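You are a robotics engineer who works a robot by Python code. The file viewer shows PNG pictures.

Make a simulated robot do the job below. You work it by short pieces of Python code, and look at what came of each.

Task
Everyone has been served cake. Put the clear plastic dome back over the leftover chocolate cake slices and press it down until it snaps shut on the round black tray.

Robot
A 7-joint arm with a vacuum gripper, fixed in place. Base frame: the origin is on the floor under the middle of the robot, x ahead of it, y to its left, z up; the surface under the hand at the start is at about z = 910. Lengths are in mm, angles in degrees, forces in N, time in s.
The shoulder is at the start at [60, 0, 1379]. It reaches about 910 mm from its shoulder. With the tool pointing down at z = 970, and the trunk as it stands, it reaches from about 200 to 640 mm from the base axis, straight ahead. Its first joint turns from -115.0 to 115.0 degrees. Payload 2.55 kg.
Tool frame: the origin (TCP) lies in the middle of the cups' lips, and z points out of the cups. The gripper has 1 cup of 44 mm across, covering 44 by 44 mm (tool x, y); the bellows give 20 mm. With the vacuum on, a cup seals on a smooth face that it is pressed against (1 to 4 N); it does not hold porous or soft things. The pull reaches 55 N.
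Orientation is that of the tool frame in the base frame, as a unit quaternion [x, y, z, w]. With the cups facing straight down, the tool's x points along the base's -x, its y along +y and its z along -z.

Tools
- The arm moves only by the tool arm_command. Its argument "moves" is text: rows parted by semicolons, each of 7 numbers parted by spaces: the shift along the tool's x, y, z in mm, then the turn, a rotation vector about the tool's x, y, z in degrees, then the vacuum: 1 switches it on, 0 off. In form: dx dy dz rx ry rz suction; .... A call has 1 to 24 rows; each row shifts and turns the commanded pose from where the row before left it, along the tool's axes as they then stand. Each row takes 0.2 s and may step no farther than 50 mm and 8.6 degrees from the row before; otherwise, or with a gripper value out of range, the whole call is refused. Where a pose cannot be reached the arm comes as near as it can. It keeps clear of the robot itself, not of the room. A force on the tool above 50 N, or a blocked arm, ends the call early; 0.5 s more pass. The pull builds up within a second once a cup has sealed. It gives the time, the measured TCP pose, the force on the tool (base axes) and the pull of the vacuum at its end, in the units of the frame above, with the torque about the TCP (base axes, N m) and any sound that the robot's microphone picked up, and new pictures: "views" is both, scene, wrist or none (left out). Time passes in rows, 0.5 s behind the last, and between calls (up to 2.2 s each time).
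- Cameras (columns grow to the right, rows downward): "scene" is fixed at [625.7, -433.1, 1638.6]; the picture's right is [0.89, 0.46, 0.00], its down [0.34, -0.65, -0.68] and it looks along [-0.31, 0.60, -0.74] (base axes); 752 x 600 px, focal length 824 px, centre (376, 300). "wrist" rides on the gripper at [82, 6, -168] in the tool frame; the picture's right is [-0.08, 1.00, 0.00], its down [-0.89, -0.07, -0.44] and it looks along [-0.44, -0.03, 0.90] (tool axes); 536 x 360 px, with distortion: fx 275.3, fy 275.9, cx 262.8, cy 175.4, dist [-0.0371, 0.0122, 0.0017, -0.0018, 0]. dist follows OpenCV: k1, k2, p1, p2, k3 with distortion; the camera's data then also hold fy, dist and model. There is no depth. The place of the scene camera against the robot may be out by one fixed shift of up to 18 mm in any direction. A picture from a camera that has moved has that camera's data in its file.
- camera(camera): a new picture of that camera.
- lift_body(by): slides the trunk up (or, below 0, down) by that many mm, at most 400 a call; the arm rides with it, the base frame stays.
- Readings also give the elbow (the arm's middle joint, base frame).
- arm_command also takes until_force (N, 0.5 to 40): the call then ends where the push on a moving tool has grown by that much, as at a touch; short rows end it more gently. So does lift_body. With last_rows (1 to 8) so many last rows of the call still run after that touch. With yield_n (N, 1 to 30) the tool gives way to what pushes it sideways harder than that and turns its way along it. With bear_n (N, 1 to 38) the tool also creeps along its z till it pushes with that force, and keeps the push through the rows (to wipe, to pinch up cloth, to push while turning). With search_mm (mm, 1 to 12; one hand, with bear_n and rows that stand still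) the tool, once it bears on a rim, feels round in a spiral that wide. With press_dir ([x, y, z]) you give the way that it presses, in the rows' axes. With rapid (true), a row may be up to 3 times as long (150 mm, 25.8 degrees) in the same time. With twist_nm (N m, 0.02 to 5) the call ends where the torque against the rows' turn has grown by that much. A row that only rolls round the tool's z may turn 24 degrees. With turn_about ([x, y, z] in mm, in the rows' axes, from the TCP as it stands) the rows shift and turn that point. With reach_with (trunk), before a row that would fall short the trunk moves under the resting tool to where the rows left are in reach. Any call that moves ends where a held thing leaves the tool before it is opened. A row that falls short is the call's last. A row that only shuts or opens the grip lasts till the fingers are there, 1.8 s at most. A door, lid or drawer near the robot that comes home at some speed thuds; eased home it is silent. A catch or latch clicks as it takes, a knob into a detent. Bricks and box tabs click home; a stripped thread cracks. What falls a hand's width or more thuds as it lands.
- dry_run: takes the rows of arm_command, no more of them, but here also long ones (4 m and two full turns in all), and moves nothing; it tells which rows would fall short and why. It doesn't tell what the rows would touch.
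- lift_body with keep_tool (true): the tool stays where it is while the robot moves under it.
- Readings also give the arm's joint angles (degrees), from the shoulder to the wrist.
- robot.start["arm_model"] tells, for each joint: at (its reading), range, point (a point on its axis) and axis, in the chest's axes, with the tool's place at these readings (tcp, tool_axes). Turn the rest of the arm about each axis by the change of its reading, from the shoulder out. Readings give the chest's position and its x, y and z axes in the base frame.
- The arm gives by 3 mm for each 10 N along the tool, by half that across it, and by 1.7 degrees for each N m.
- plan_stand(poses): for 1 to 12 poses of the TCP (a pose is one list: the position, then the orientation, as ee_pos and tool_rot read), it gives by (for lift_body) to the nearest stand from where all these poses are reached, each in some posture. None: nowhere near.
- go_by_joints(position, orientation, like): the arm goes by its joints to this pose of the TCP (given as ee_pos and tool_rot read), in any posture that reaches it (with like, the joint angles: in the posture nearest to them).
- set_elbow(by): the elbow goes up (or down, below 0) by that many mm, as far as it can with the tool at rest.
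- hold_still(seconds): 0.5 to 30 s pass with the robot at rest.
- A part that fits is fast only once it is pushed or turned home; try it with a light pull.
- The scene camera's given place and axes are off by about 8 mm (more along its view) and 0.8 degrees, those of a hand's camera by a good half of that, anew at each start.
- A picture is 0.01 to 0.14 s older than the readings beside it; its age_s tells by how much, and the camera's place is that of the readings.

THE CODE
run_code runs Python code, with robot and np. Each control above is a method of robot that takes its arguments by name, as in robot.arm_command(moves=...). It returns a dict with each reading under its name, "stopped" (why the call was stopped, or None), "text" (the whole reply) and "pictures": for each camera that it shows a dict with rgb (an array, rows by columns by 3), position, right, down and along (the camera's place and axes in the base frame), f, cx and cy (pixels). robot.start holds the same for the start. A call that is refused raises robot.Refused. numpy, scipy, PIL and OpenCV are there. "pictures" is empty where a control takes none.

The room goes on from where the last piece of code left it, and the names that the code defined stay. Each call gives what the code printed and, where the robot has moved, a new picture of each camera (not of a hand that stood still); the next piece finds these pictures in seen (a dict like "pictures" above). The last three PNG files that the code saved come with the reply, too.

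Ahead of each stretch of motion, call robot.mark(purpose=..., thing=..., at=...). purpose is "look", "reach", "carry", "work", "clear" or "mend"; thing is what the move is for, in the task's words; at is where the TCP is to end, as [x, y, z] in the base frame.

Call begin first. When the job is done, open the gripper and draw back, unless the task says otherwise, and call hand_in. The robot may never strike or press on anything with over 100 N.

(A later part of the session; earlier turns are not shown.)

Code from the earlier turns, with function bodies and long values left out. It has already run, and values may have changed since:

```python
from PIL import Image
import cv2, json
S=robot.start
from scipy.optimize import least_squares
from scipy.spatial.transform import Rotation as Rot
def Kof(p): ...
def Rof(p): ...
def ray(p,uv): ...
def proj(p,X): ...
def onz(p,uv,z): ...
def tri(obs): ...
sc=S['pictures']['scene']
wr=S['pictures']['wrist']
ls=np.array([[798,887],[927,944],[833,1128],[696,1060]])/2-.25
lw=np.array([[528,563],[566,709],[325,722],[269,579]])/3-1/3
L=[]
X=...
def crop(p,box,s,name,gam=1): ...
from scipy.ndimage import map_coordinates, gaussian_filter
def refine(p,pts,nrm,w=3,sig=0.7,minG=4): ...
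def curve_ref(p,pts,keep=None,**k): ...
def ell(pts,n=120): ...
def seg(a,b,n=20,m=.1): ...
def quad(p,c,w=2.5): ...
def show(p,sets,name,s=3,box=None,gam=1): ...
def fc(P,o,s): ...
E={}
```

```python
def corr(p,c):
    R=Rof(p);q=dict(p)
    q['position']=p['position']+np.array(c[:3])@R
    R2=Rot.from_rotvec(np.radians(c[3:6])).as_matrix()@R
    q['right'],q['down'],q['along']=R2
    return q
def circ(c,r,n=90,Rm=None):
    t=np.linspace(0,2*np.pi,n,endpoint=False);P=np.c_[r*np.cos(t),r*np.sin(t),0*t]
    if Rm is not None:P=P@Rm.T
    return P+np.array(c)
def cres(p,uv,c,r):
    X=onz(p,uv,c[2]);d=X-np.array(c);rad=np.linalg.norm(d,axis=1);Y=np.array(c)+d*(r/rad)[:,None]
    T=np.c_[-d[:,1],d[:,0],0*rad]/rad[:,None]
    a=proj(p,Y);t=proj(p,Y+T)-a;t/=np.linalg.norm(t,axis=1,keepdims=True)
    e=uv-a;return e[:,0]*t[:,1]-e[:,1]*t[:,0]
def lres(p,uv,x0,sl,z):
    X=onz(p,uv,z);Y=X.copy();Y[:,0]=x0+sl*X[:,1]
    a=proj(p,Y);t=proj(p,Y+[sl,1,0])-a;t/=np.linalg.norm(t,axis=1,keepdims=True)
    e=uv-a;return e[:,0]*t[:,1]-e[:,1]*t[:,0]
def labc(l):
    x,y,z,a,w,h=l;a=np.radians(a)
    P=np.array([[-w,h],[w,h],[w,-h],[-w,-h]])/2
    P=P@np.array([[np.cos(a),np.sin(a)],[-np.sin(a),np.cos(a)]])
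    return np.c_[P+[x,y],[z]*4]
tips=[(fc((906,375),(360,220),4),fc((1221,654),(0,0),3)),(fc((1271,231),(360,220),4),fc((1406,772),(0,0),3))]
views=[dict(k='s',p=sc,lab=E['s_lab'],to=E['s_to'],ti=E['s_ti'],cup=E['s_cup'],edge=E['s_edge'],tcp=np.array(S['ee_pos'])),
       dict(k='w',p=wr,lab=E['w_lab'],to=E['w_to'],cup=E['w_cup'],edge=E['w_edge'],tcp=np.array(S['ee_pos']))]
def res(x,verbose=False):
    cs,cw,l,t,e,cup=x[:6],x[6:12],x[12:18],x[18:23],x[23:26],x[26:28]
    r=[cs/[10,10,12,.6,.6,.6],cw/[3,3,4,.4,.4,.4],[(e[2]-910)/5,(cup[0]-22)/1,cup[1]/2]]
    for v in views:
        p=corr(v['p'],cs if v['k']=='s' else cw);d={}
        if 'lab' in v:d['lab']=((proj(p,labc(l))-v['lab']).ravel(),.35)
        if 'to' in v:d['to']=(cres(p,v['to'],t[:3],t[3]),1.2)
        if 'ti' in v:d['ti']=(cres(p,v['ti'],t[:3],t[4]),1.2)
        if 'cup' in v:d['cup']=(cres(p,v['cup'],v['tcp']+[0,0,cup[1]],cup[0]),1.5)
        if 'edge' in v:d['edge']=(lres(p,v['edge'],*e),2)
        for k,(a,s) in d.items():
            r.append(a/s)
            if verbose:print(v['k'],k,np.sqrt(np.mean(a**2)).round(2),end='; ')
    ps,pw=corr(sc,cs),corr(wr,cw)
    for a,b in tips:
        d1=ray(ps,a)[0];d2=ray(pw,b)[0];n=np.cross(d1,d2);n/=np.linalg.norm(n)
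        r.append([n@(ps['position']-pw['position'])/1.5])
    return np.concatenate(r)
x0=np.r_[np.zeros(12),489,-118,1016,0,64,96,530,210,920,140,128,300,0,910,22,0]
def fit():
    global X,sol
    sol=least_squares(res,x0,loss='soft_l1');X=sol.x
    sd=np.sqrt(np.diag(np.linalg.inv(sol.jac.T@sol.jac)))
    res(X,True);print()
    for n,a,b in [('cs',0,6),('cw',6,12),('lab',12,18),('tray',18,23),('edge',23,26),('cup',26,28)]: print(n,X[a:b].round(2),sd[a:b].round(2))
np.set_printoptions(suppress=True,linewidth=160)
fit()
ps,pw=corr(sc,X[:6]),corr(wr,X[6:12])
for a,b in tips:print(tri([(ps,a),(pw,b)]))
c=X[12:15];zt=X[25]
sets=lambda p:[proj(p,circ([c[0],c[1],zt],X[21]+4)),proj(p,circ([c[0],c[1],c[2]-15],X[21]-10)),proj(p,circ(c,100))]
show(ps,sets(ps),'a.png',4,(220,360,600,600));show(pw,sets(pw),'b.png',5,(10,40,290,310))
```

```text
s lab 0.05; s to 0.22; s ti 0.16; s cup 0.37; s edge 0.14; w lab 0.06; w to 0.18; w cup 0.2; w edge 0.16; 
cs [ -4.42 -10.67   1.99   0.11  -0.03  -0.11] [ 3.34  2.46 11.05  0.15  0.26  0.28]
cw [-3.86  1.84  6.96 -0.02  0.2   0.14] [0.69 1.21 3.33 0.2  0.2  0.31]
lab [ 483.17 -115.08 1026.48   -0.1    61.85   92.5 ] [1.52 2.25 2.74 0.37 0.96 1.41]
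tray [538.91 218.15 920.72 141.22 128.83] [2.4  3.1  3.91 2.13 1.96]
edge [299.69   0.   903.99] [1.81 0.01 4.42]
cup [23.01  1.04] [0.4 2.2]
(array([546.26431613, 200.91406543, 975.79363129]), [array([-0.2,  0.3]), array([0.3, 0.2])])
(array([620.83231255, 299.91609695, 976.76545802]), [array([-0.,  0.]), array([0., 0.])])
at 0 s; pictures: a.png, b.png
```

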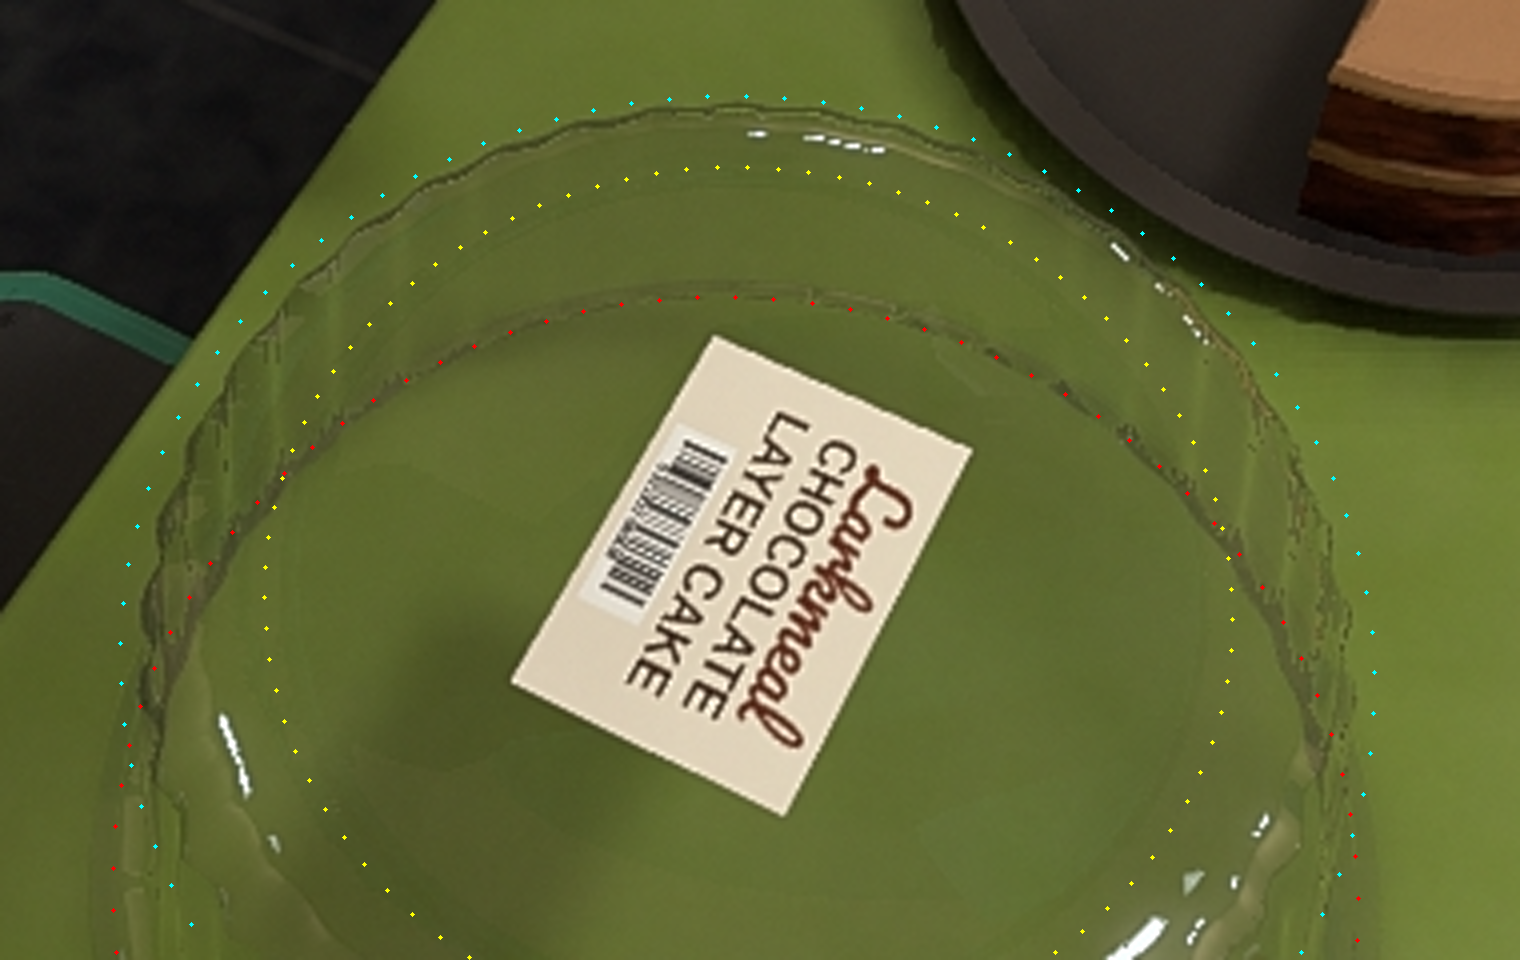

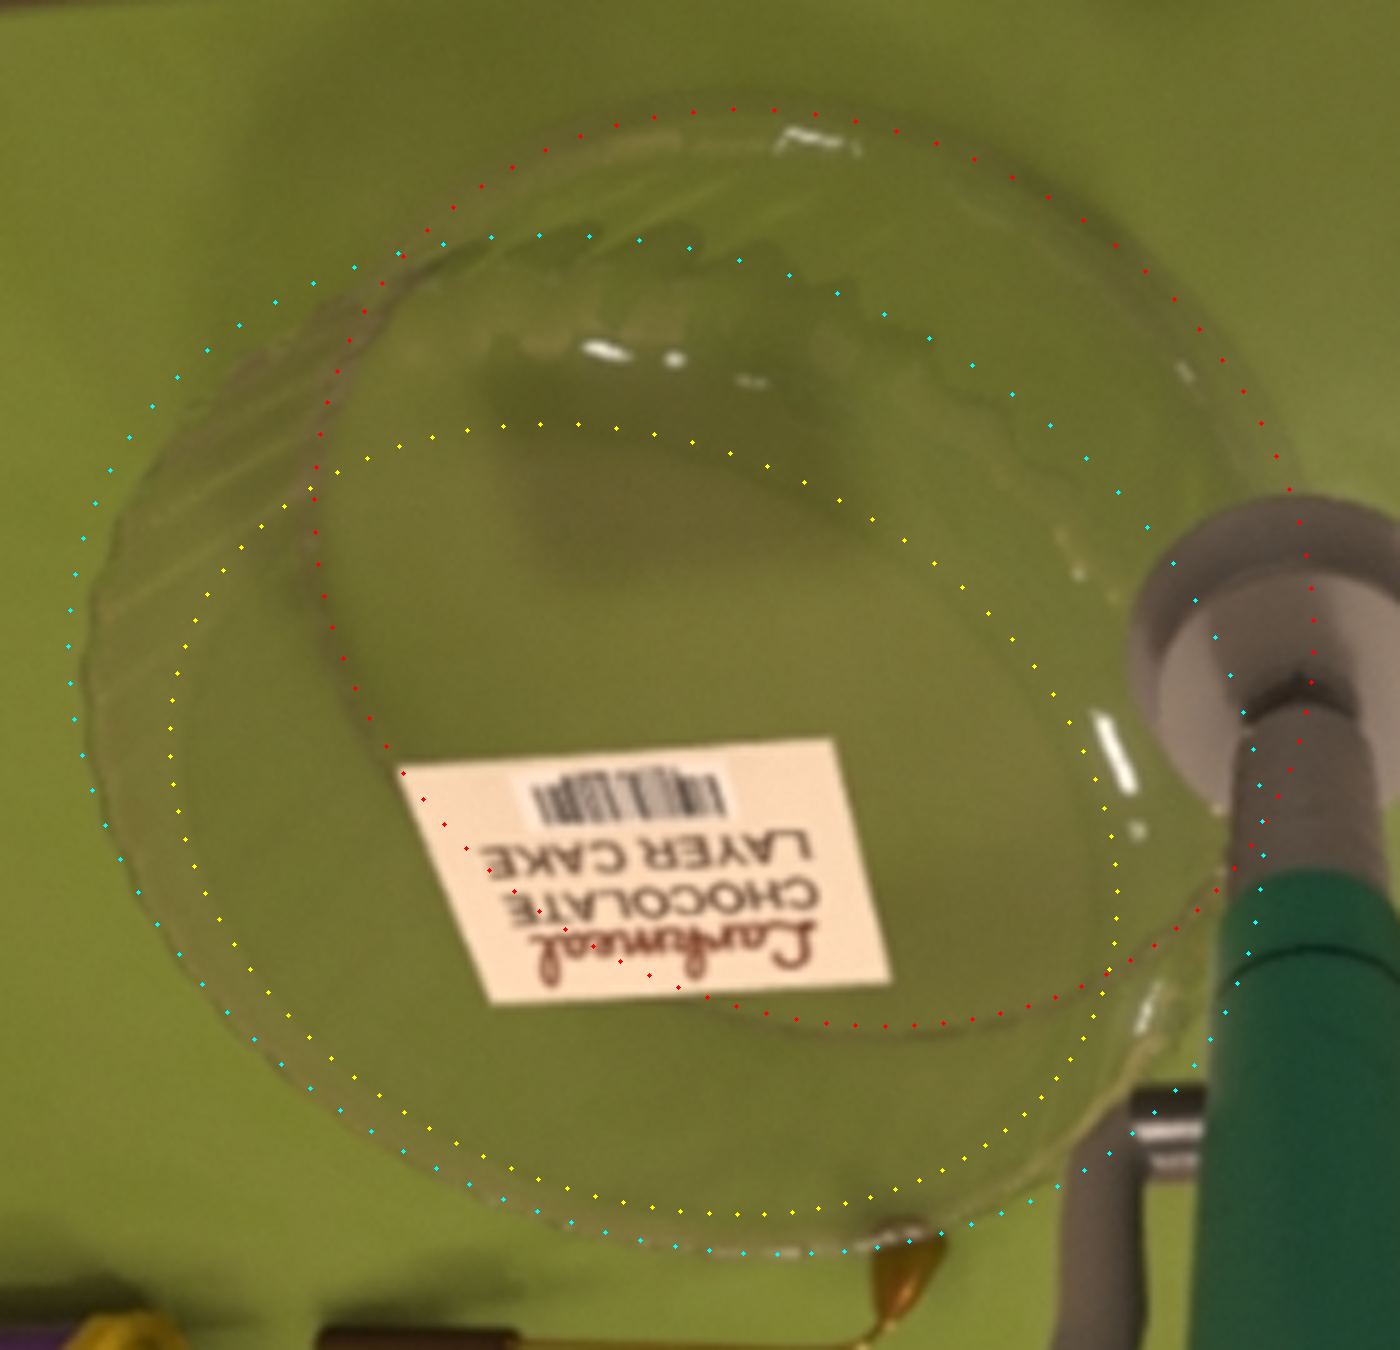

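```python
print(robot.plan_stand(poses=[[483,-115,1020,0,1,0,0],[483,-115,1130,0,1,0,0],[539,218,1130,0,1,0,0],[539,218,1005,0,1,0,0]])['text'])
cur=S
def rows_for(pts,vac,start=None):
    R=Rot.from_quat(cur['tool_rot']).as_matrix()
    p=np.array(cur['ee_pos'] if start is None else start,float);o=[]
    for q in pts:
        d=R.T@(np.array(q)-p);p=np.array(q,float)
        o.append('%.2f %.2f %.2f 0 0 0 %d'%(*d,vac))
    return '; '.join(o)
def bez(P,n):
    from math import comb
    P=np.array(P,float);k=len(P)-1;t=np.linspace(0,1,400)
    B=sum(comb(k,i)*(t**i*(1-t)**(k-i))[:,None]*P[i] for i in range(k+1))
    s=np.r_[0,np.cumsum(np.linalg.norm(np.diff(B,axis=0),axis=1))]
    u=np.linspace(0,1,n+1)[1:];u=(3*u**2-2*u**3)*s[-1]
    return np.stack([np.interp(u,s,B[:,j]) for j in range(3)],1)
def go(moves,**k):
    global cur
    cur=robot.arm_command(moves=moves,**k);print(cur['text']);return cur
tgt=[483,-115,1048]
m=rows_for(bez([cur['ee_pos'],[478,-106,1100],tgt],7),0)
print(robot.dry_run(moves=m)['text'])
robot.mark(purpose='reach',thing='clear plastic dome',at=[483,-115,1025])
r1=go(m,views='both')
```

```text
by: 0.0
every row is in reach
clock: 2.6
ee_pos: [480.4, -116.8, 1050.4]
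tool_rot: [-0.001, 1.0, -0.001, 0.0]
contact_force: [0.3, -0.3, -0.3]
torque: [0.02, -0.01, -0.02]
pull: 0.1
joint angles: [15.6, 39.3, 10.0, 99.3, -0.1, 31.4, -15.5]
elbow: [292.8, -63.9, 1574.3]
joints allow a turn about the tool's z of: [180.0, -150.0]
trunk travel left (down, up): [-931.0, 59.0]
chest position: [1.9, 1.3, 1379.6]
chest axes: [[1.0, 0.0, -0.0011], [0.0, 1.0, -0.0006], [0.0011, 0.0006, 1.0]]
at 3 s; pictures: scene, wrist
```

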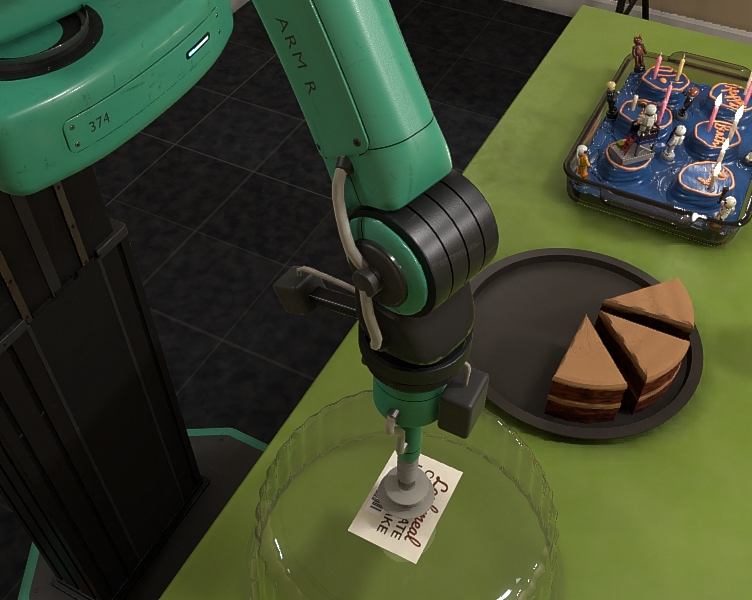

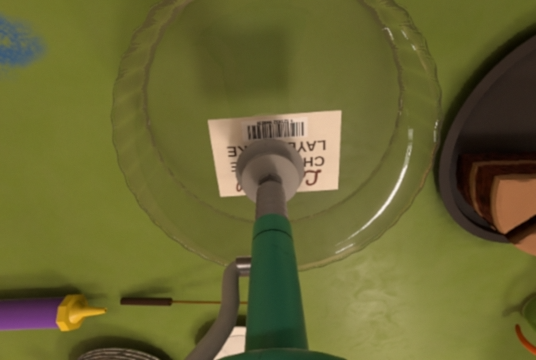

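```python
s1,w1=seen['scene'],seen['wrist']
print(w1['position']-np.array(r1['ee_pos']), r1['pictures']['wrist']['position']-np.array(r1['ee_pos']), wr['position']-np.array(S['ee_pos']))
print({a:b for a,b in w1.items() if a!='rgb'})
pw1=corr(w1,X[6:12]);ps=corr(sc,X[:6])
def quad2(p,c,keep,w=2.5):
    c=np.array(c,float);ln=[]
    for i in range(4):
        e=curve_ref(p,seg(c[i],c[(i+1)%4],40,.04),keep=keep,w=w,minG=15)
        n=cv2.undistortPoints(e.reshape(-1,1,2),Kof(p),np.array(p.get('dist',np.zeros(5)),float)).reshape(-1,2)
        m=n.mean(0);v=np.linalg.svd(n-m)[2][1];ln.append(np.r_[v,-v@m])
    o=[]
    for i in range(4):
        x=np.cross(ln[i-1],ln[i]);o.append(x/x[2])
    return cv2.projectPoints(np.array(o),np.zeros(3),np.zeros(3),Kof(p),np.array(p.get('dist',np.zeros(5)),float))[0].reshape(-1,2)
lab1=quad2(w1,[(341,110),(338,189),(220,197),(207,120)],lambda u,v:not(240<u<302 and v>150))
print(lab1, proj(pw1,labc(X[12:18])))
to1=curve_ref(w1,proj(pw1,circ(X[18:21],X[21],160)),keep=lambda u,v:430<u<530 and 0<v<360 and not(u>495 and v>200),w=4)
cup1=curve_ref(s1,proj(ps,circ(np.array(r1['ee_pos'])+[0,0,1],23,50)),keep=lambda u,v:v>488,w=2)
show(w1,[lab1,to1,proj(pw1,circ(X[18:21],X[21],160))],'a.png',3)
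show(s1,[cup1,proj(ps,circ(np.array(r1['ee_pos'])+[0,0,1],23,50))],'b.png',8,(340,430,480,570))
```

```text
[-81.4   6.7 168.5] [-81.4   6.7 168.5] [-83.2   7.  170.5]
{'position': array([ 399. , -110.1, 1218.9]), 'right': array([ 0.0776,  0.997 , -0.0027]), 'down': array([ 0.8933, -0.0683,  0.4441]), 'along': array([ 0.4426, -0.0368, -0.896 ]), 'f': 275.3, 'cx': 262.8, 'cy': 175.4, 'fy': 275.9, 'dist': array([-0.0371,  0.0122,  0.0017, -0.0018,  0.    ]), 'model': 'radial', 'age_s': 0.112}
[[341.09075032 109.65257559]
 [337.53221314 188.92280435]
 [219.78326186 196.45418344]
 [206.91649461 119.59975483]] [[336.44016053 113.57517477]
 [333.20866526 192.08128176]
 [216.00801829 199.34360769]
 [202.74157854 123.10712329]]
at 3 s; pictures: a.png, b.png
```

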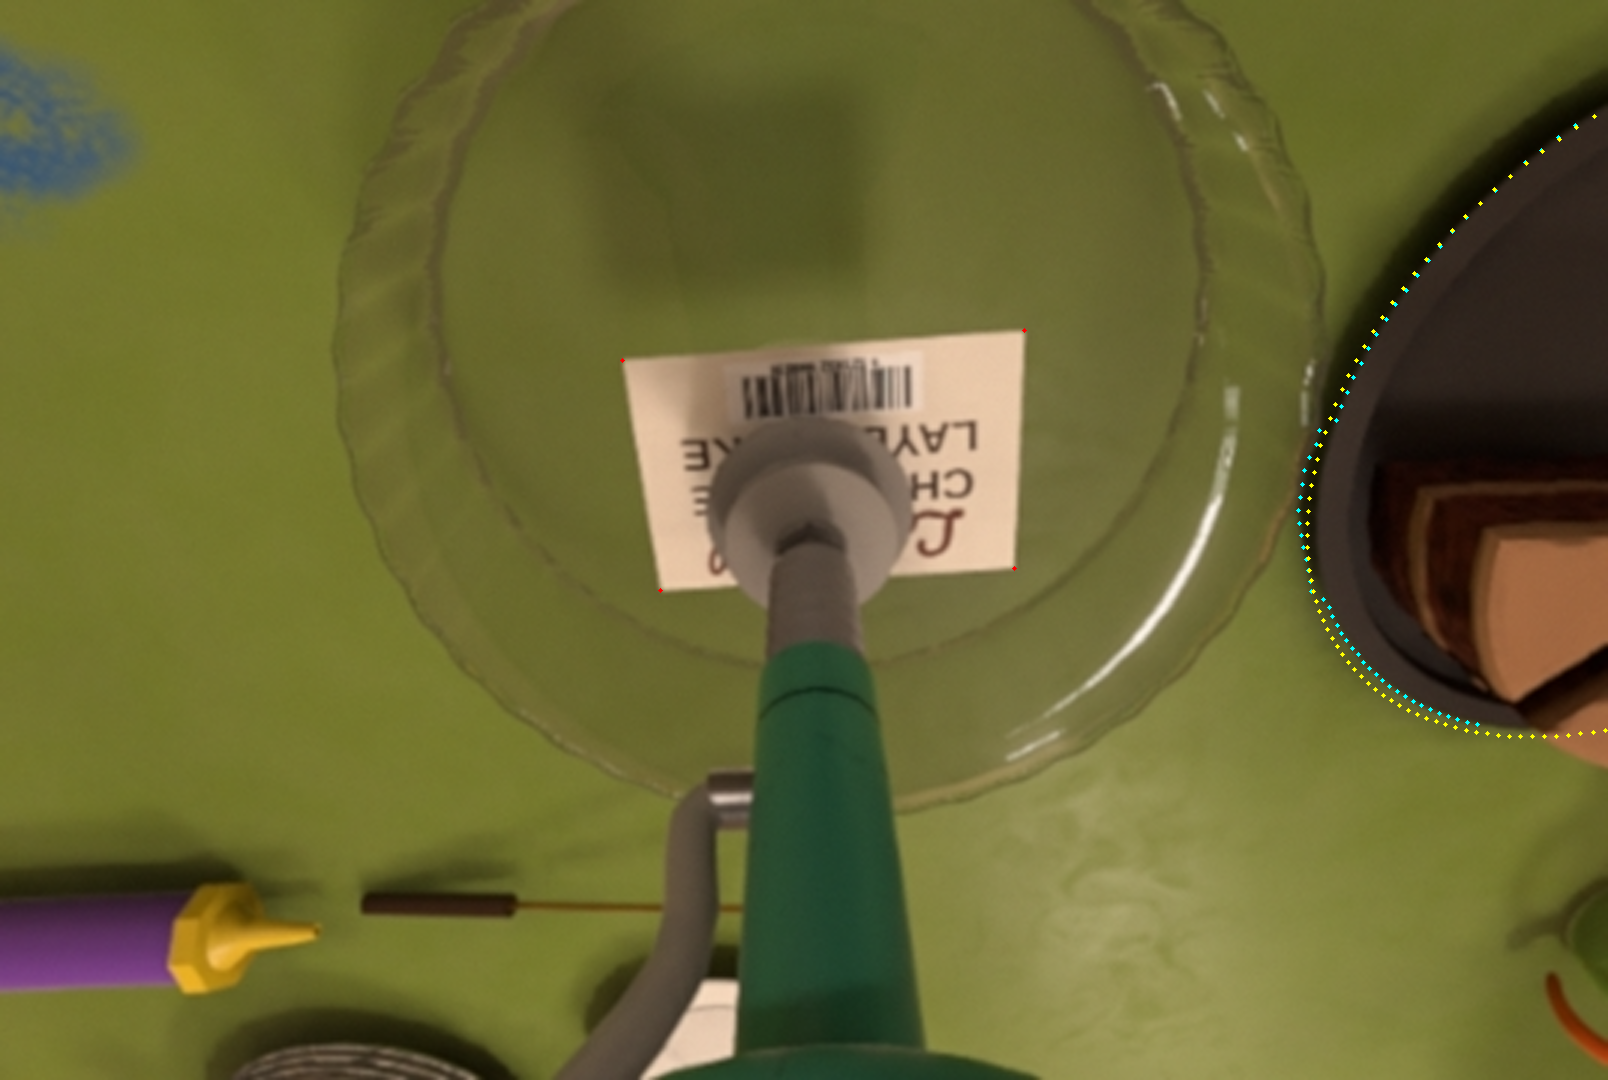

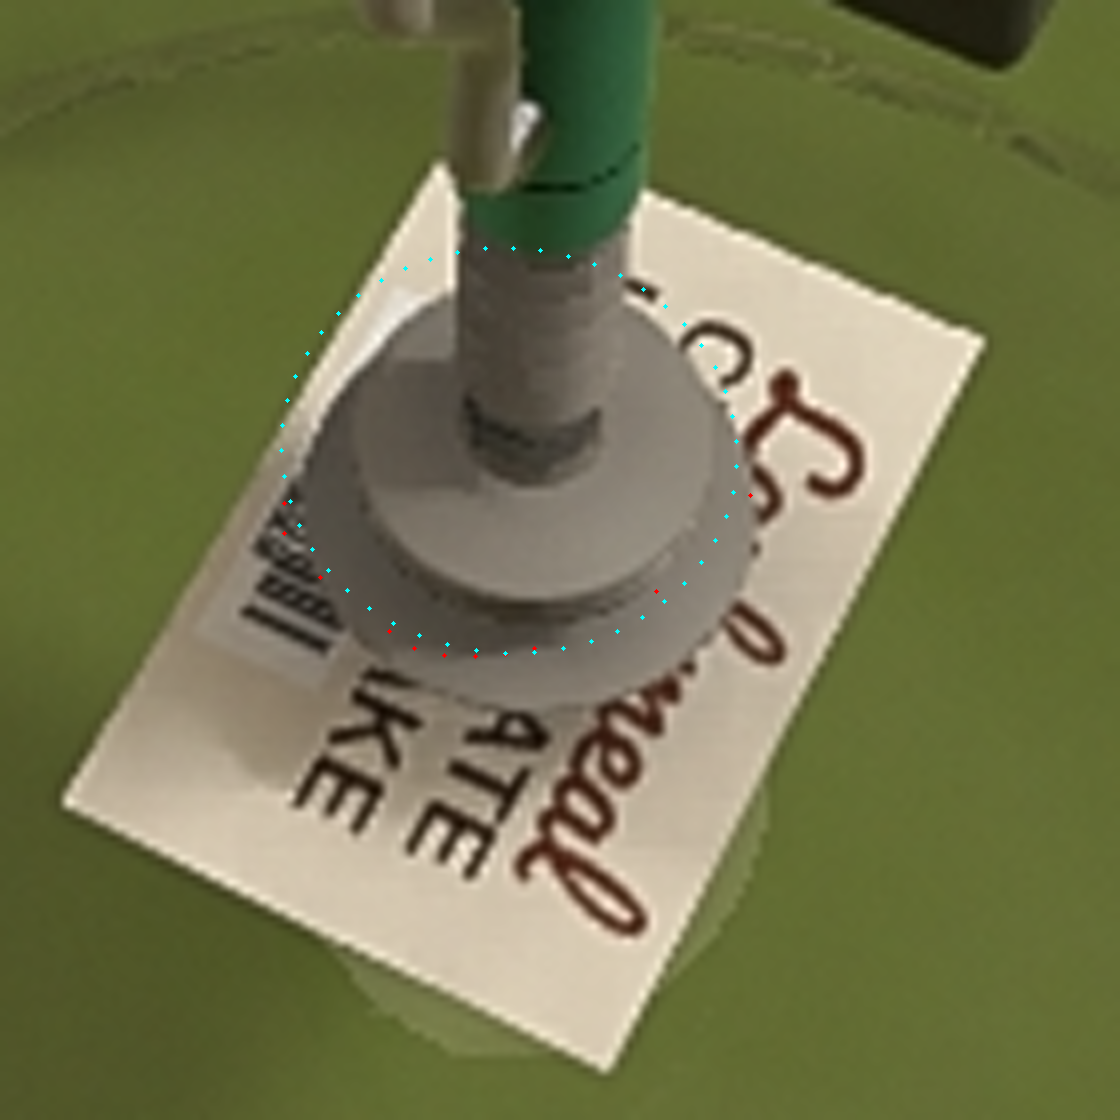

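```python
cup1=fc([(298,500),(303,560),(335,630),(400,680),(470,704),(540,711),(600,702),(660,672),(715,620),(745,560),(755,505),(745,445),(312,445)],(340,430),8)
to1a=curve_ref(w1,proj(pw1,circ(X[18:21],X[21],160))+[3,-1.5],keep=lambda u,v:430<u<530 and 0<v<360 and not(u>495 and v>200) and not(125<v<185),w=2.5)
show(w1,[to1a],'a.png',5,(400,20,536,270),0.7)
show(s1,[cup1],'b.png',8,(340,430,480,570))
poses=[dict(ee=np.array(S['ee_pos']),cam=wr['position'],cmd=np.array(S['ee_pos'])),dict(ee=np.array(r1['ee_pos']),cam=w1['position'],cmd=np.array(tgt,float))]
views=[dict(k='s',i=0,p=sc,lab=E['s_lab'],to=E['s_to'],ti=E['s_ti'],cup=E['s_cup'],edge=E['s_edge']),
       dict(k='w',i=0,p=wr,lab=E['w_lab'],to=E['w_to'],cup=E['w_cup'],edge=E['w_edge']),
       dict(k='s',i=1,p=s1,cup=cup1),
       dict(k='w',i=1,p=w1,lab=lab1,to=to1a)]
OFF=np.array([-82,6.3,168.5])
def cam_of(v,x):
    if v['k']=='s':return corr(v['p'],x[:6])
    d=x[28+6*v['i']:34+6*v['i']];q=dict(v['p']);q['position']=poses[v['i']]['ee']+d[:3]+OFF
    return corr(q,x[6:12]+np.r_[0,0,0,d[3:]])
def res(x,verbose=False):
    cs,cw,l,t,e,cup=x[:6],x[6:12],x[12:18],x[18:23],x[23:26],x[26:28]
    D=x[28:].reshape(-1,6);T=[q['ee']+d[:3] for q,d in zip(poses,D)]
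    r=[cs/[10,10,12,.6,.6,.6],cw/[3,3,4,.4,.4,.4],[(e[2]-910)/5,(cup[0]-22)/1,cup[1]/2]]
    for i,q in enumerate(poses):
        r+=[D[i,:3]/1.2,D[i,3:]/.1,(T[i]+OFF-q['cam'])/1.2]
        if i and q.get('cmd') is not None and poses[i-1].get('cmd') is not None:r.append((T[i]-T[i-1]-q['cmd']+poses[i-1]['cmd'])/1.2)
    for v in views:
        p=cam_of(v,x);d={}
        if 'lab' in v:d['lab']=((proj(p,labc(l))-v['lab']).ravel(),.3)
        if 'to' in v:d['to']=(cres(p,v['to'],t[:3],t[3]),1.2)
        if 'ti' in v:d['ti']=(cres(p,v['ti'],t[:3],t[4]),1.2)
        if 'cup' in v:d['cup']=(cres(p,v['cup'],T[v['i']]+[0,0,cup[1]],cup[0]),1.2)
        if 'edge' in v:d['edge']=(lres(p,v['edge'],*e),2)
        for k,(a,s) in d.items():
            r.append(a/s)
            if verbose:print(v['k'],v['i'],k,np.sqrt(np.mean(a**2)).round(2),end='; ')
    ps,pw=cam_of(views[0],x),cam_of(views[1],x)
    for a,b in tips:
        d1=ray(ps,a)[0];d2=ray(pw,b)[0];n=np.cross(d1,d2);n/=np.linalg.norm(n)
        r.append([n@(ps['position']-pw['position'])/1.5])
    return np.concatenate(r)
x0=np.r_[X[:28],np.zeros(12)]
fit();print(X[28:].reshape(-1,6).round(2))
print('label - tcp',X[12:15]-poses[1]['ee']-X[34:37],'tray-label',X[18:21]-X[12:15])
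```

```text
s 0 lab 0.05; s 0 to 0.22; s 0 ti 0.16; s 0 cup 0.37; s 0 edge 0.13; w 0 lab 0.06; w 0 to 0.18; w 0 cup 0.2; w 0 edge 0.16; s 1 cup 0.47; w 1 lab 0.06; w 1 to 0.34; 
cs [ -4.32 -11.47  19.84   0.08   0.02  -0.05] [2.39 2.32 4.98 0.13 0.2  0.21]
cw [-3.3   1.75  9.05 -0.04  0.13  0.14] [0.52 1.07 2.26 0.18 0.17 0.25]
lab [ 480.2  -111.24 1029.02   -0.01   60.32   90.23] [0.83 0.83 2.17 0.27 0.44 0.63]
tray [534.14 214.36 925.69 137.9  125.77] [1.59 2.02 2.46 0.95 0.89]
edge [300.62   0.   908.54] [1.4  0.   2.84]
cup [22.47  0.82] [0.21 2.01]
[[-1.14  0.24  0.99 -0.06  0.02  0.05]
 [ 0.82  0.25  0.05  0.06 -0.01 -0.04]]
label - tcp [ -1.01910088   5.31603653 -21.42579907] tray-label [  53.93936725  325.59230338 -103.32539341]
at 3 s; pictures: a.png, b.png
```

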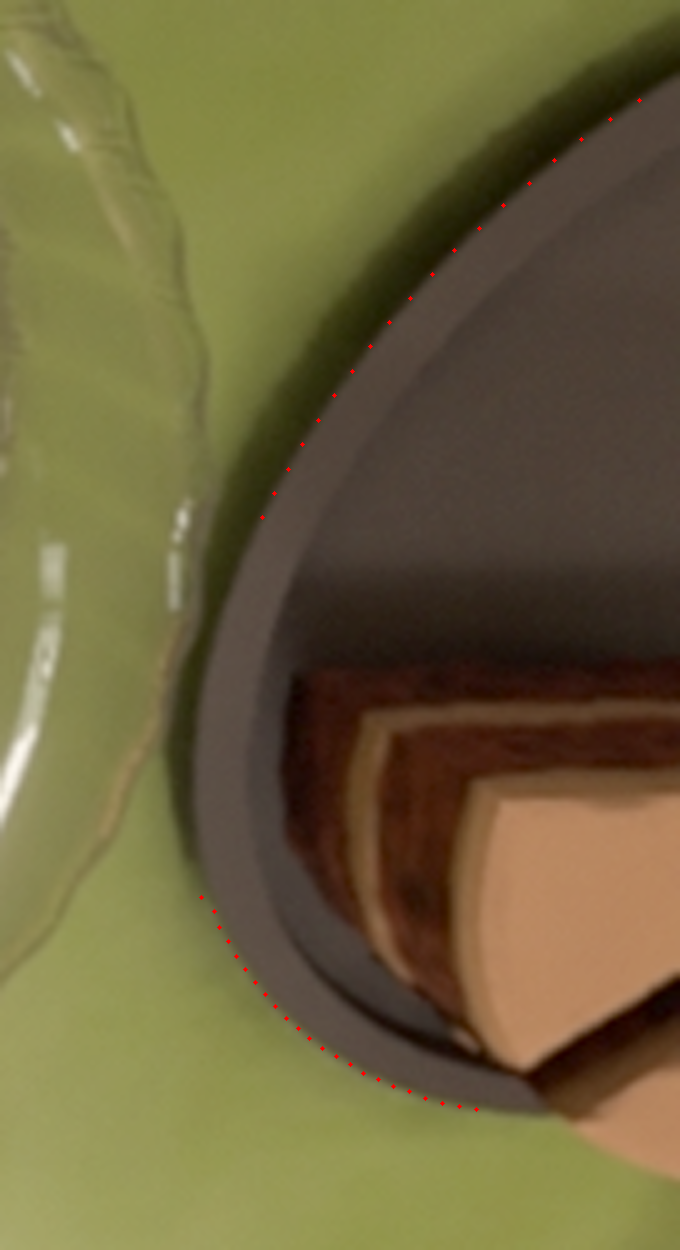

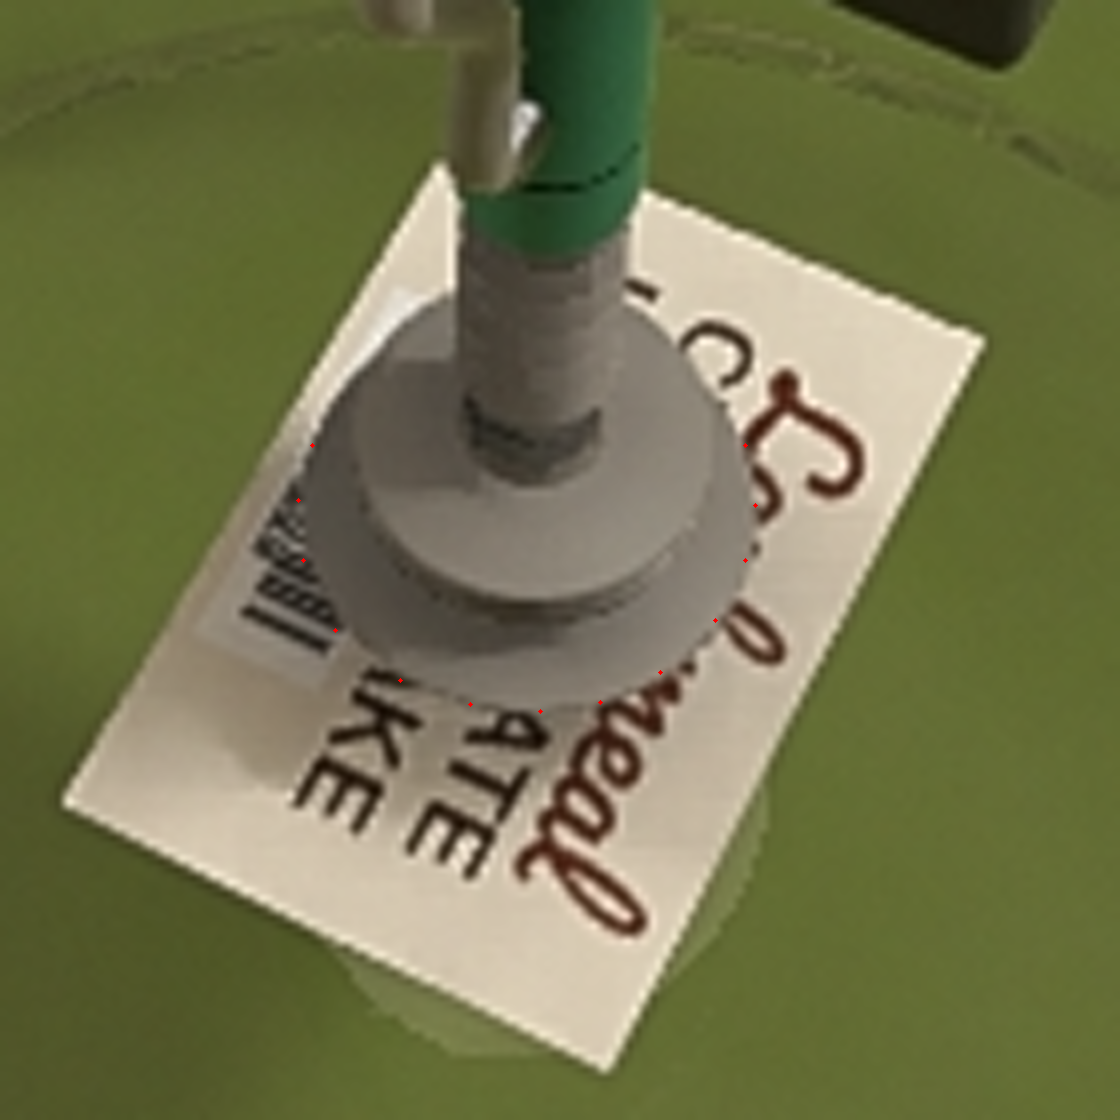

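```python
robot.mark(purpose='reach',thing='clear plastic dome',at=[480,-111.4,1026])
m='0.8 4.3 7 0 0 0 0; 0.2 1.0 6 0 0 0 1; '+'; '.join(['0 0 2.5 0 0 0 1']*10)
r2=go(m,until_force=3,views='both')
```

```text
clock: 4.1
ee_pos: [478.1, -111.2, 1037.3]
tool_rot: [-0.001, 1.0, -0.001, 0.0]
contact_force: [-0.8, -0.8, 0.0]
torque: [-0.01, 0.02, 0.01]
pull: 55.3
joint angles: [14.9, 41.0, 10.7, 98.5, -0.2, 30.0, -14.7]
elbow: [298.5, -62.6, 1568.8]
joints allow a turn about the tool's z of: [180.0, -150.0]
trunk travel left (down, up): [-931.0, 59.0]
chest position: [-3.2, 1.3, 1379.2]
chest axes: [[1.0, 0.0, 0.0021], [0.0, 1.0, -0.0013], [-0.0021, 0.0013, 1.0]]
stopped in row 4: the force on the tool changed by as much as was asked; the commanded pose now lies on the row's line, as far along as the tool got
at 4 s; pictures: scene, wrist
```

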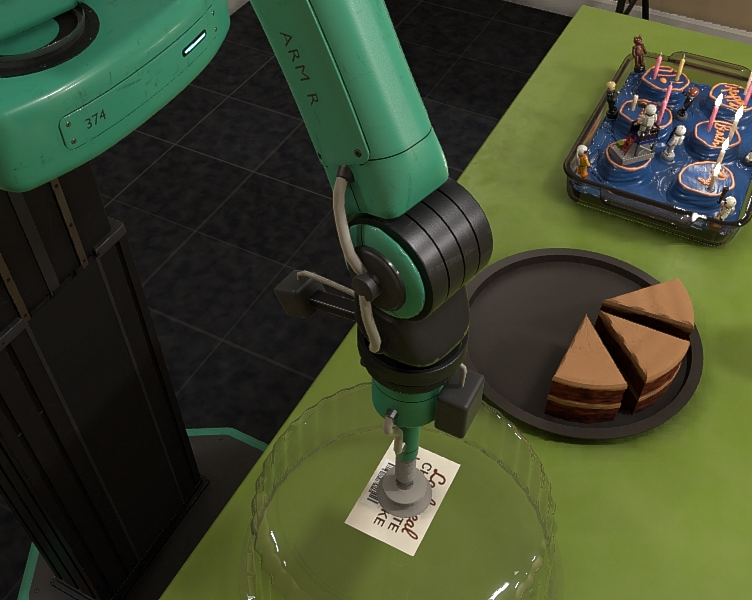

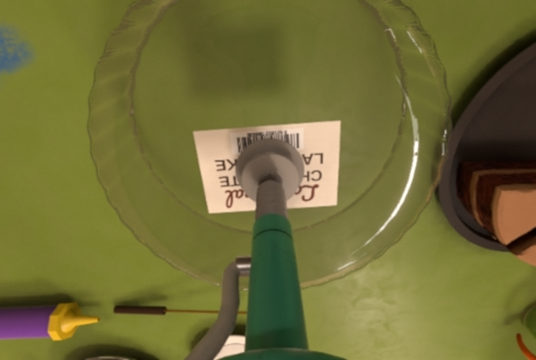

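```python
s2,w2=seen['scene'],seen['wrist']
print({a:b for a,b in w2.items() if a in('position','along','right')}, r2['pictures']['wrist']['position'])
lab2=quad2(w2,[(341,120),(337,205),(208,213),(192,131)],lambda u,v:not(240<u<302 and v>150))
def lab_pose(p,uv,init):
    def f(x):
        P=labc([0,0,0,0,X[16],X[17]])@Rot.from_rotvec(np.radians(x[3:])).as_matrix().T+x[:3]
        return (proj(p,P)-uv).ravel()
    s=least_squares(f,np.r_[init,0,0,0]);return s.x.round(2),np.abs(s.fun).max().round(2)
def wcam(p,tcp=None):
    q=dict(p)
    if tcp is not None:q['position']=np.array(tcp)+OFF
    return corr(q,X[6:12])
print('rel. to tcp, before',lab_pose(wcam(w1,[0,0,0]),lab1,[0,0,0]))
print('rel. to tcp, now',lab_pose(wcam(w2,[0,0,0]),lab2,[0,0,0]))
ps=corr(sc,X[:6])
labs2=quad2(s2,[(397,435),(461,463),(414,556),(345,522)],lambda u,v:not(376<u<424 and v<480))
print('scene',lab_pose(ps,labs2,[480,-111,1035]))
show(w2,[lab2],'a.png',3);show(s2,[labs2],'b.png',4,(220,360,600,600))
c=robot.camera(camera='wrist');print(c['text'],c['pictures']['wrist']['position'])
```

```text
{'position': array([ 396.1, -103.6, 1207. ]), 'right': array([ 0.0792,  0.9969, -0.0029]), 'along': array([ 0.4419, -0.0377, -0.8963])} [ 396.1 -103.6 1207. ]
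rel. to tcp, before (array([ -1.16,   5.27, -21.66,   0.09,  -0.04,   0.07]), np.float64(0.06))
rel. to tcp, now (array([-0.03, -0.33, -1.66, -0.07,  0.2 , -0.07]), np.float64(0.09))
scene (array([ 476.72, -109.52, 1035.67,    0.23,    0.16,   -0.06]), np.float64(0.05))
taken [ 396.1 -103.6 1207. ]
at 4 s; pictures: a.png, b.png
```

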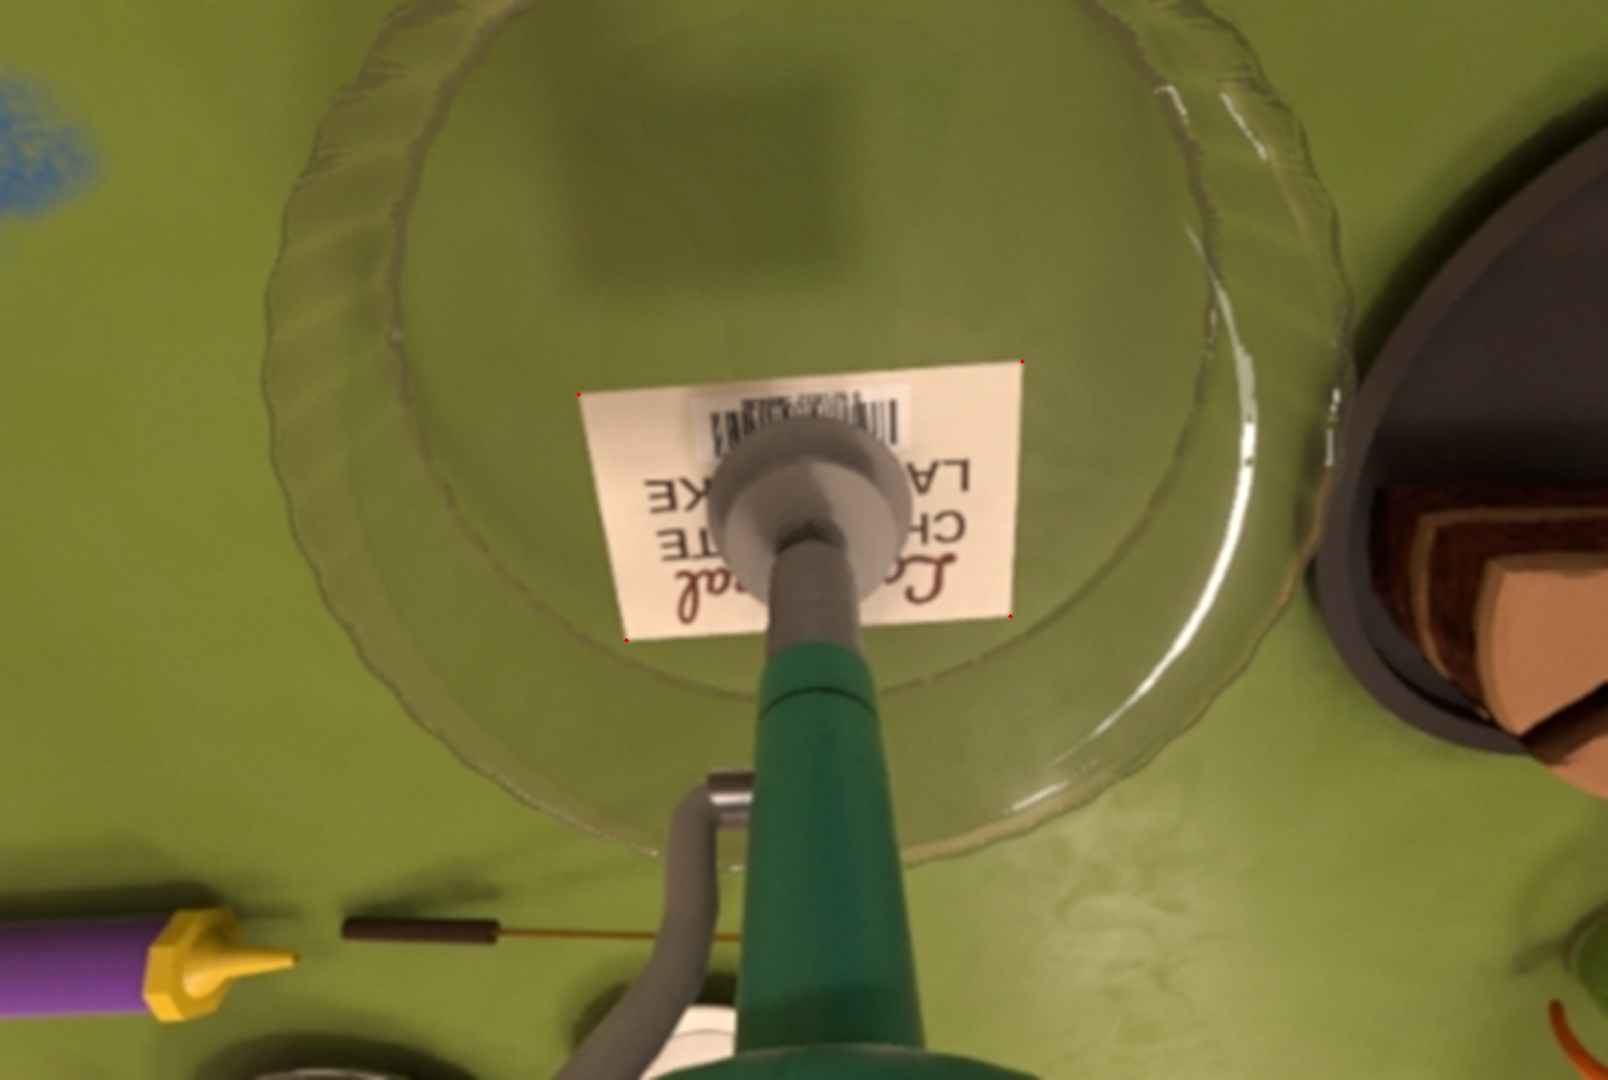

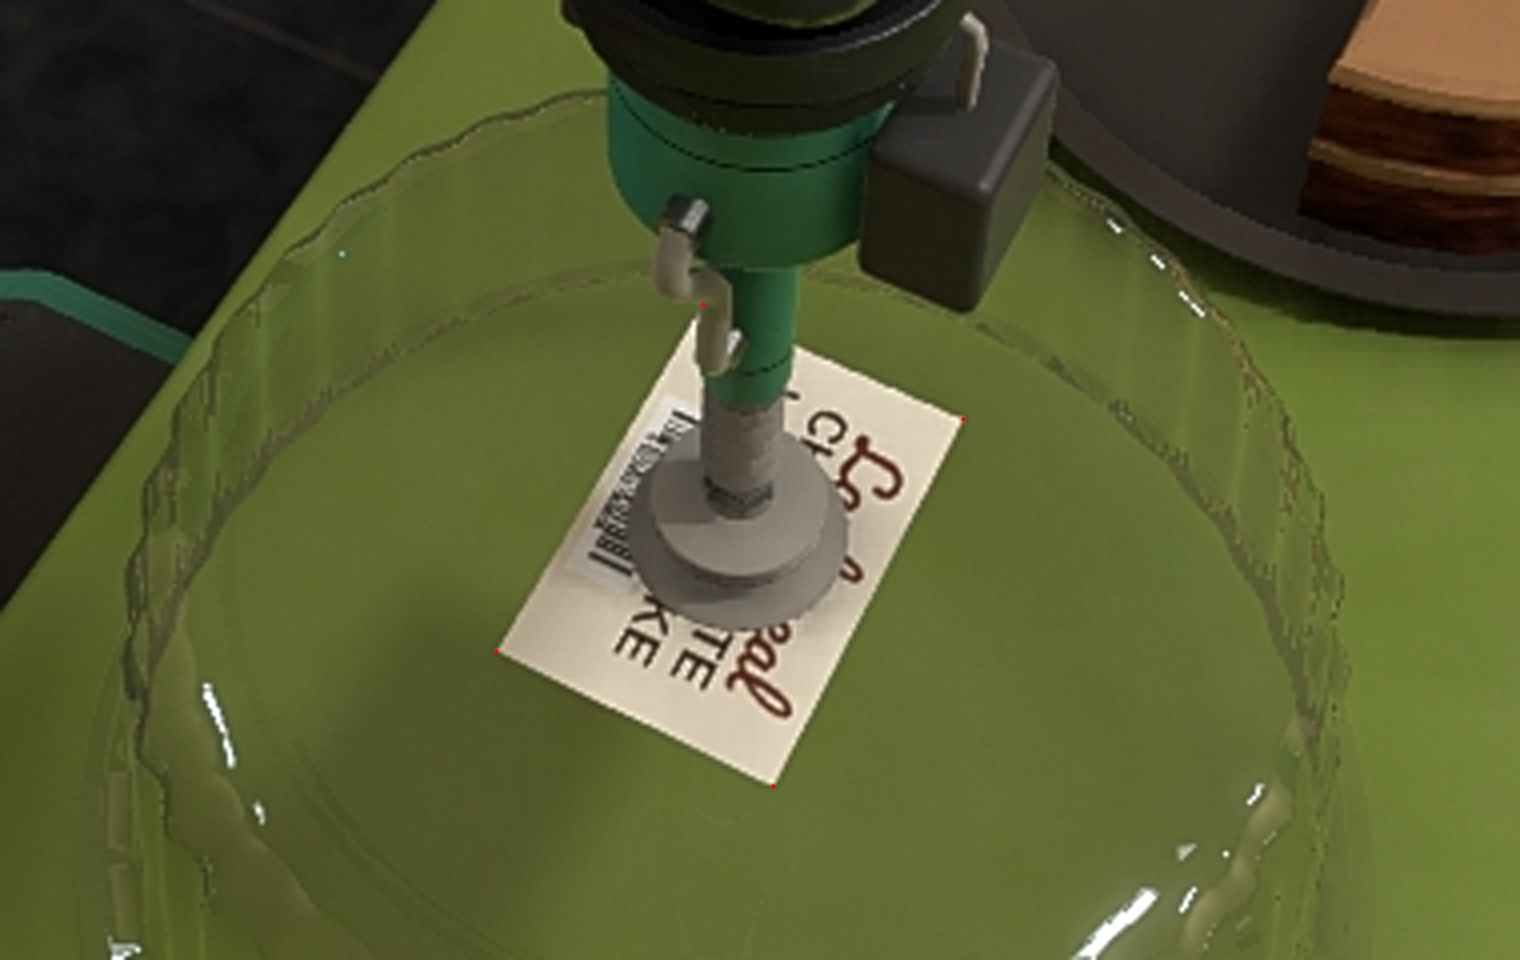

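```python
pw=cam_of(views[1],X)
print('cake top',[tri([(ps,a),(pw,b)])[0].round(0) for a,b in tips])
print('dish',onz(ps,[(572,200),(720,244)],909).round(0))
st=np.array([479,-111,1037.5]);tg=np.array([534,214,1122.])
P=bez([st,st+[0,0,110],st+[0,-10,115],[505,40,1150],[534,214,1145],tg],16)
print(P.round(0),np.linalg.norm(np.diff(np.r_[[st],P],axis=0),axis=1).max())
m=rows_for(P,1,st)
d=robot.dry_run(moves=m);print(d['text'])
ok=all(q[2]>1118 for q in P if q[1]>-70)
if ok and 'every row' in d['text']:
    robot.mark(purpose='carry',thing='clear plastic dome',at=[534,214,1040])
    r3=go(m,views='both')
```

```text
cake top [array([541., 197., 980.]), array([614., 294., 981.])]
dish [[455. 451. 909.]
 [648. 456. 909.]]
[[ 479. -111. 1042.]
 [ 479. -111. 1055.]
 [ 479. -111. 1076.]
 [ 480. -107. 1102.]
 [ 483.  -91. 1127.]
 [ 489.  -59. 1139.]
 [ 495.  -22. 1144.]
 [ 501.   15. 1146.]
 [ 507.   53. 1146.]
 [ 513.   90. 1144.]
 [ 519.  124. 1142.]
 [ 524.  155. 1139.]
 [ 528.  181. 1136.]
 [ 532.  200. 1131.]
 [ 534.  212. 1126.]
 [ 534.  214. 1122.]] 38.418962806604895
every row is in reach
clock: 8.3
ee_pos: [537.1, 213.3, 1119.6]
tool_rot: [-0.001, 1.0, -0.001, 0.0]
contact_force: [0.4, 0.0, -0.6]
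torque: [0.0, 0.0, 0.0]
pull: 54.5
joint angles: [-23.9, 46.3, 3.5, 78.7, 0.0, 51.8, 23.9]
elbow: [292.5, 102.1, 1557.2]
joints allow a turn about the tool's z of: [140.0, -190.0]
trunk travel left (down, up): [-931.0, 59.0]
chest position: [-4.2, -0.2, 1378.7]
chest axes: [[1.0, 0.0, 0.0025], [0.0, 1.0, -0.0005], [-0.0025, 0.0005, 1.0]]
at 8 s; pictures: scene, wrist
```

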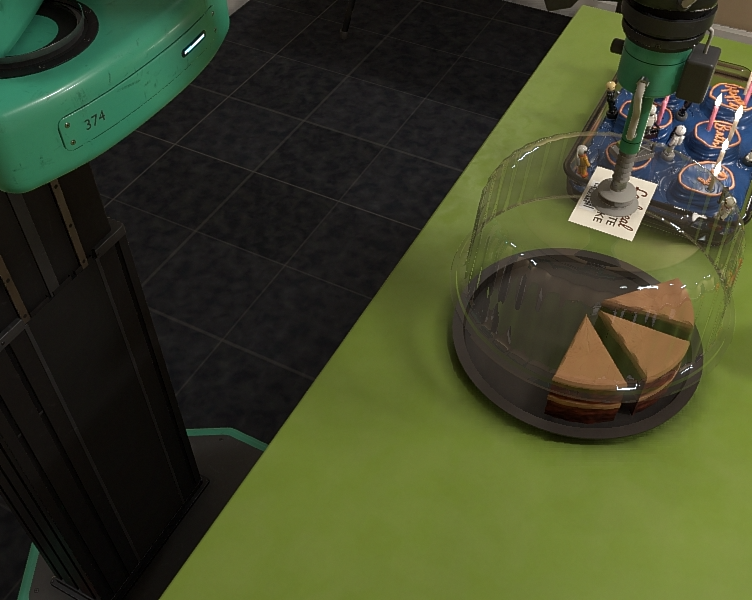

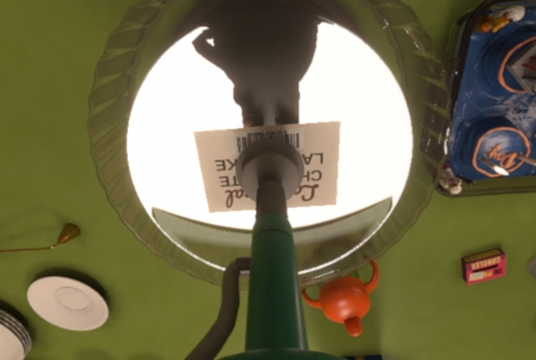

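```python
s3,w3=seen['scene'],seen['wrist']
print(w3['position']-OFF)
print(proj(ps,labc([537,213,1118,0,60,90])))
labs3=quad2(s3,[(597,166),(657,183),(633,240),(569,220)],lambda u,v:not(607<u<640 and v<190),w=2)
print(labs3,'scene',lab_pose(ps,labs3,[534,214,1120]))
for z in (1116,1118,1120):print(z,onz(ps,labs3,z).mean(0))
show(s3,[labs3],'a.png',5,(440,110,752,450),0.8)
pw3=wcam(w3,(w3['position']-OFF+r3['ee_pos'])/2)
show(w3,[proj(pw3,circ(X[18:21],X[21])),proj(pw3,circ(X[18:21],X[22]))],'b.png',3,None,0.7)
crop(w3,(90,0,460,120),4,'c.png',0.6)
```

```text
[ 536.5  214.7 1120.9]
[[597.51604265 168.12744308]
 [657.81899833 186.19438915]
 [632.04732174 243.3921368 ]
 [568.11500245 222.63888186]]
[[596.89330568 165.50230512]
 [657.55724135 183.67390629]
 [631.6912271  241.0039602 ]
 [567.3452806  220.09922834]] scene (array([ 535.87,  213.53, 1120.27,    0.05,    0.09,    0.02]), np.float64(0.01))
1116 [ 535.22863963  218.78501033 1116.        ]
1118 [ 535.52541945  216.32436757 1118.        ]
1120 [ 535.82219927  213.86372482 1120.        ]
at 8 s; pictures: a.png, b.png, c.png
```

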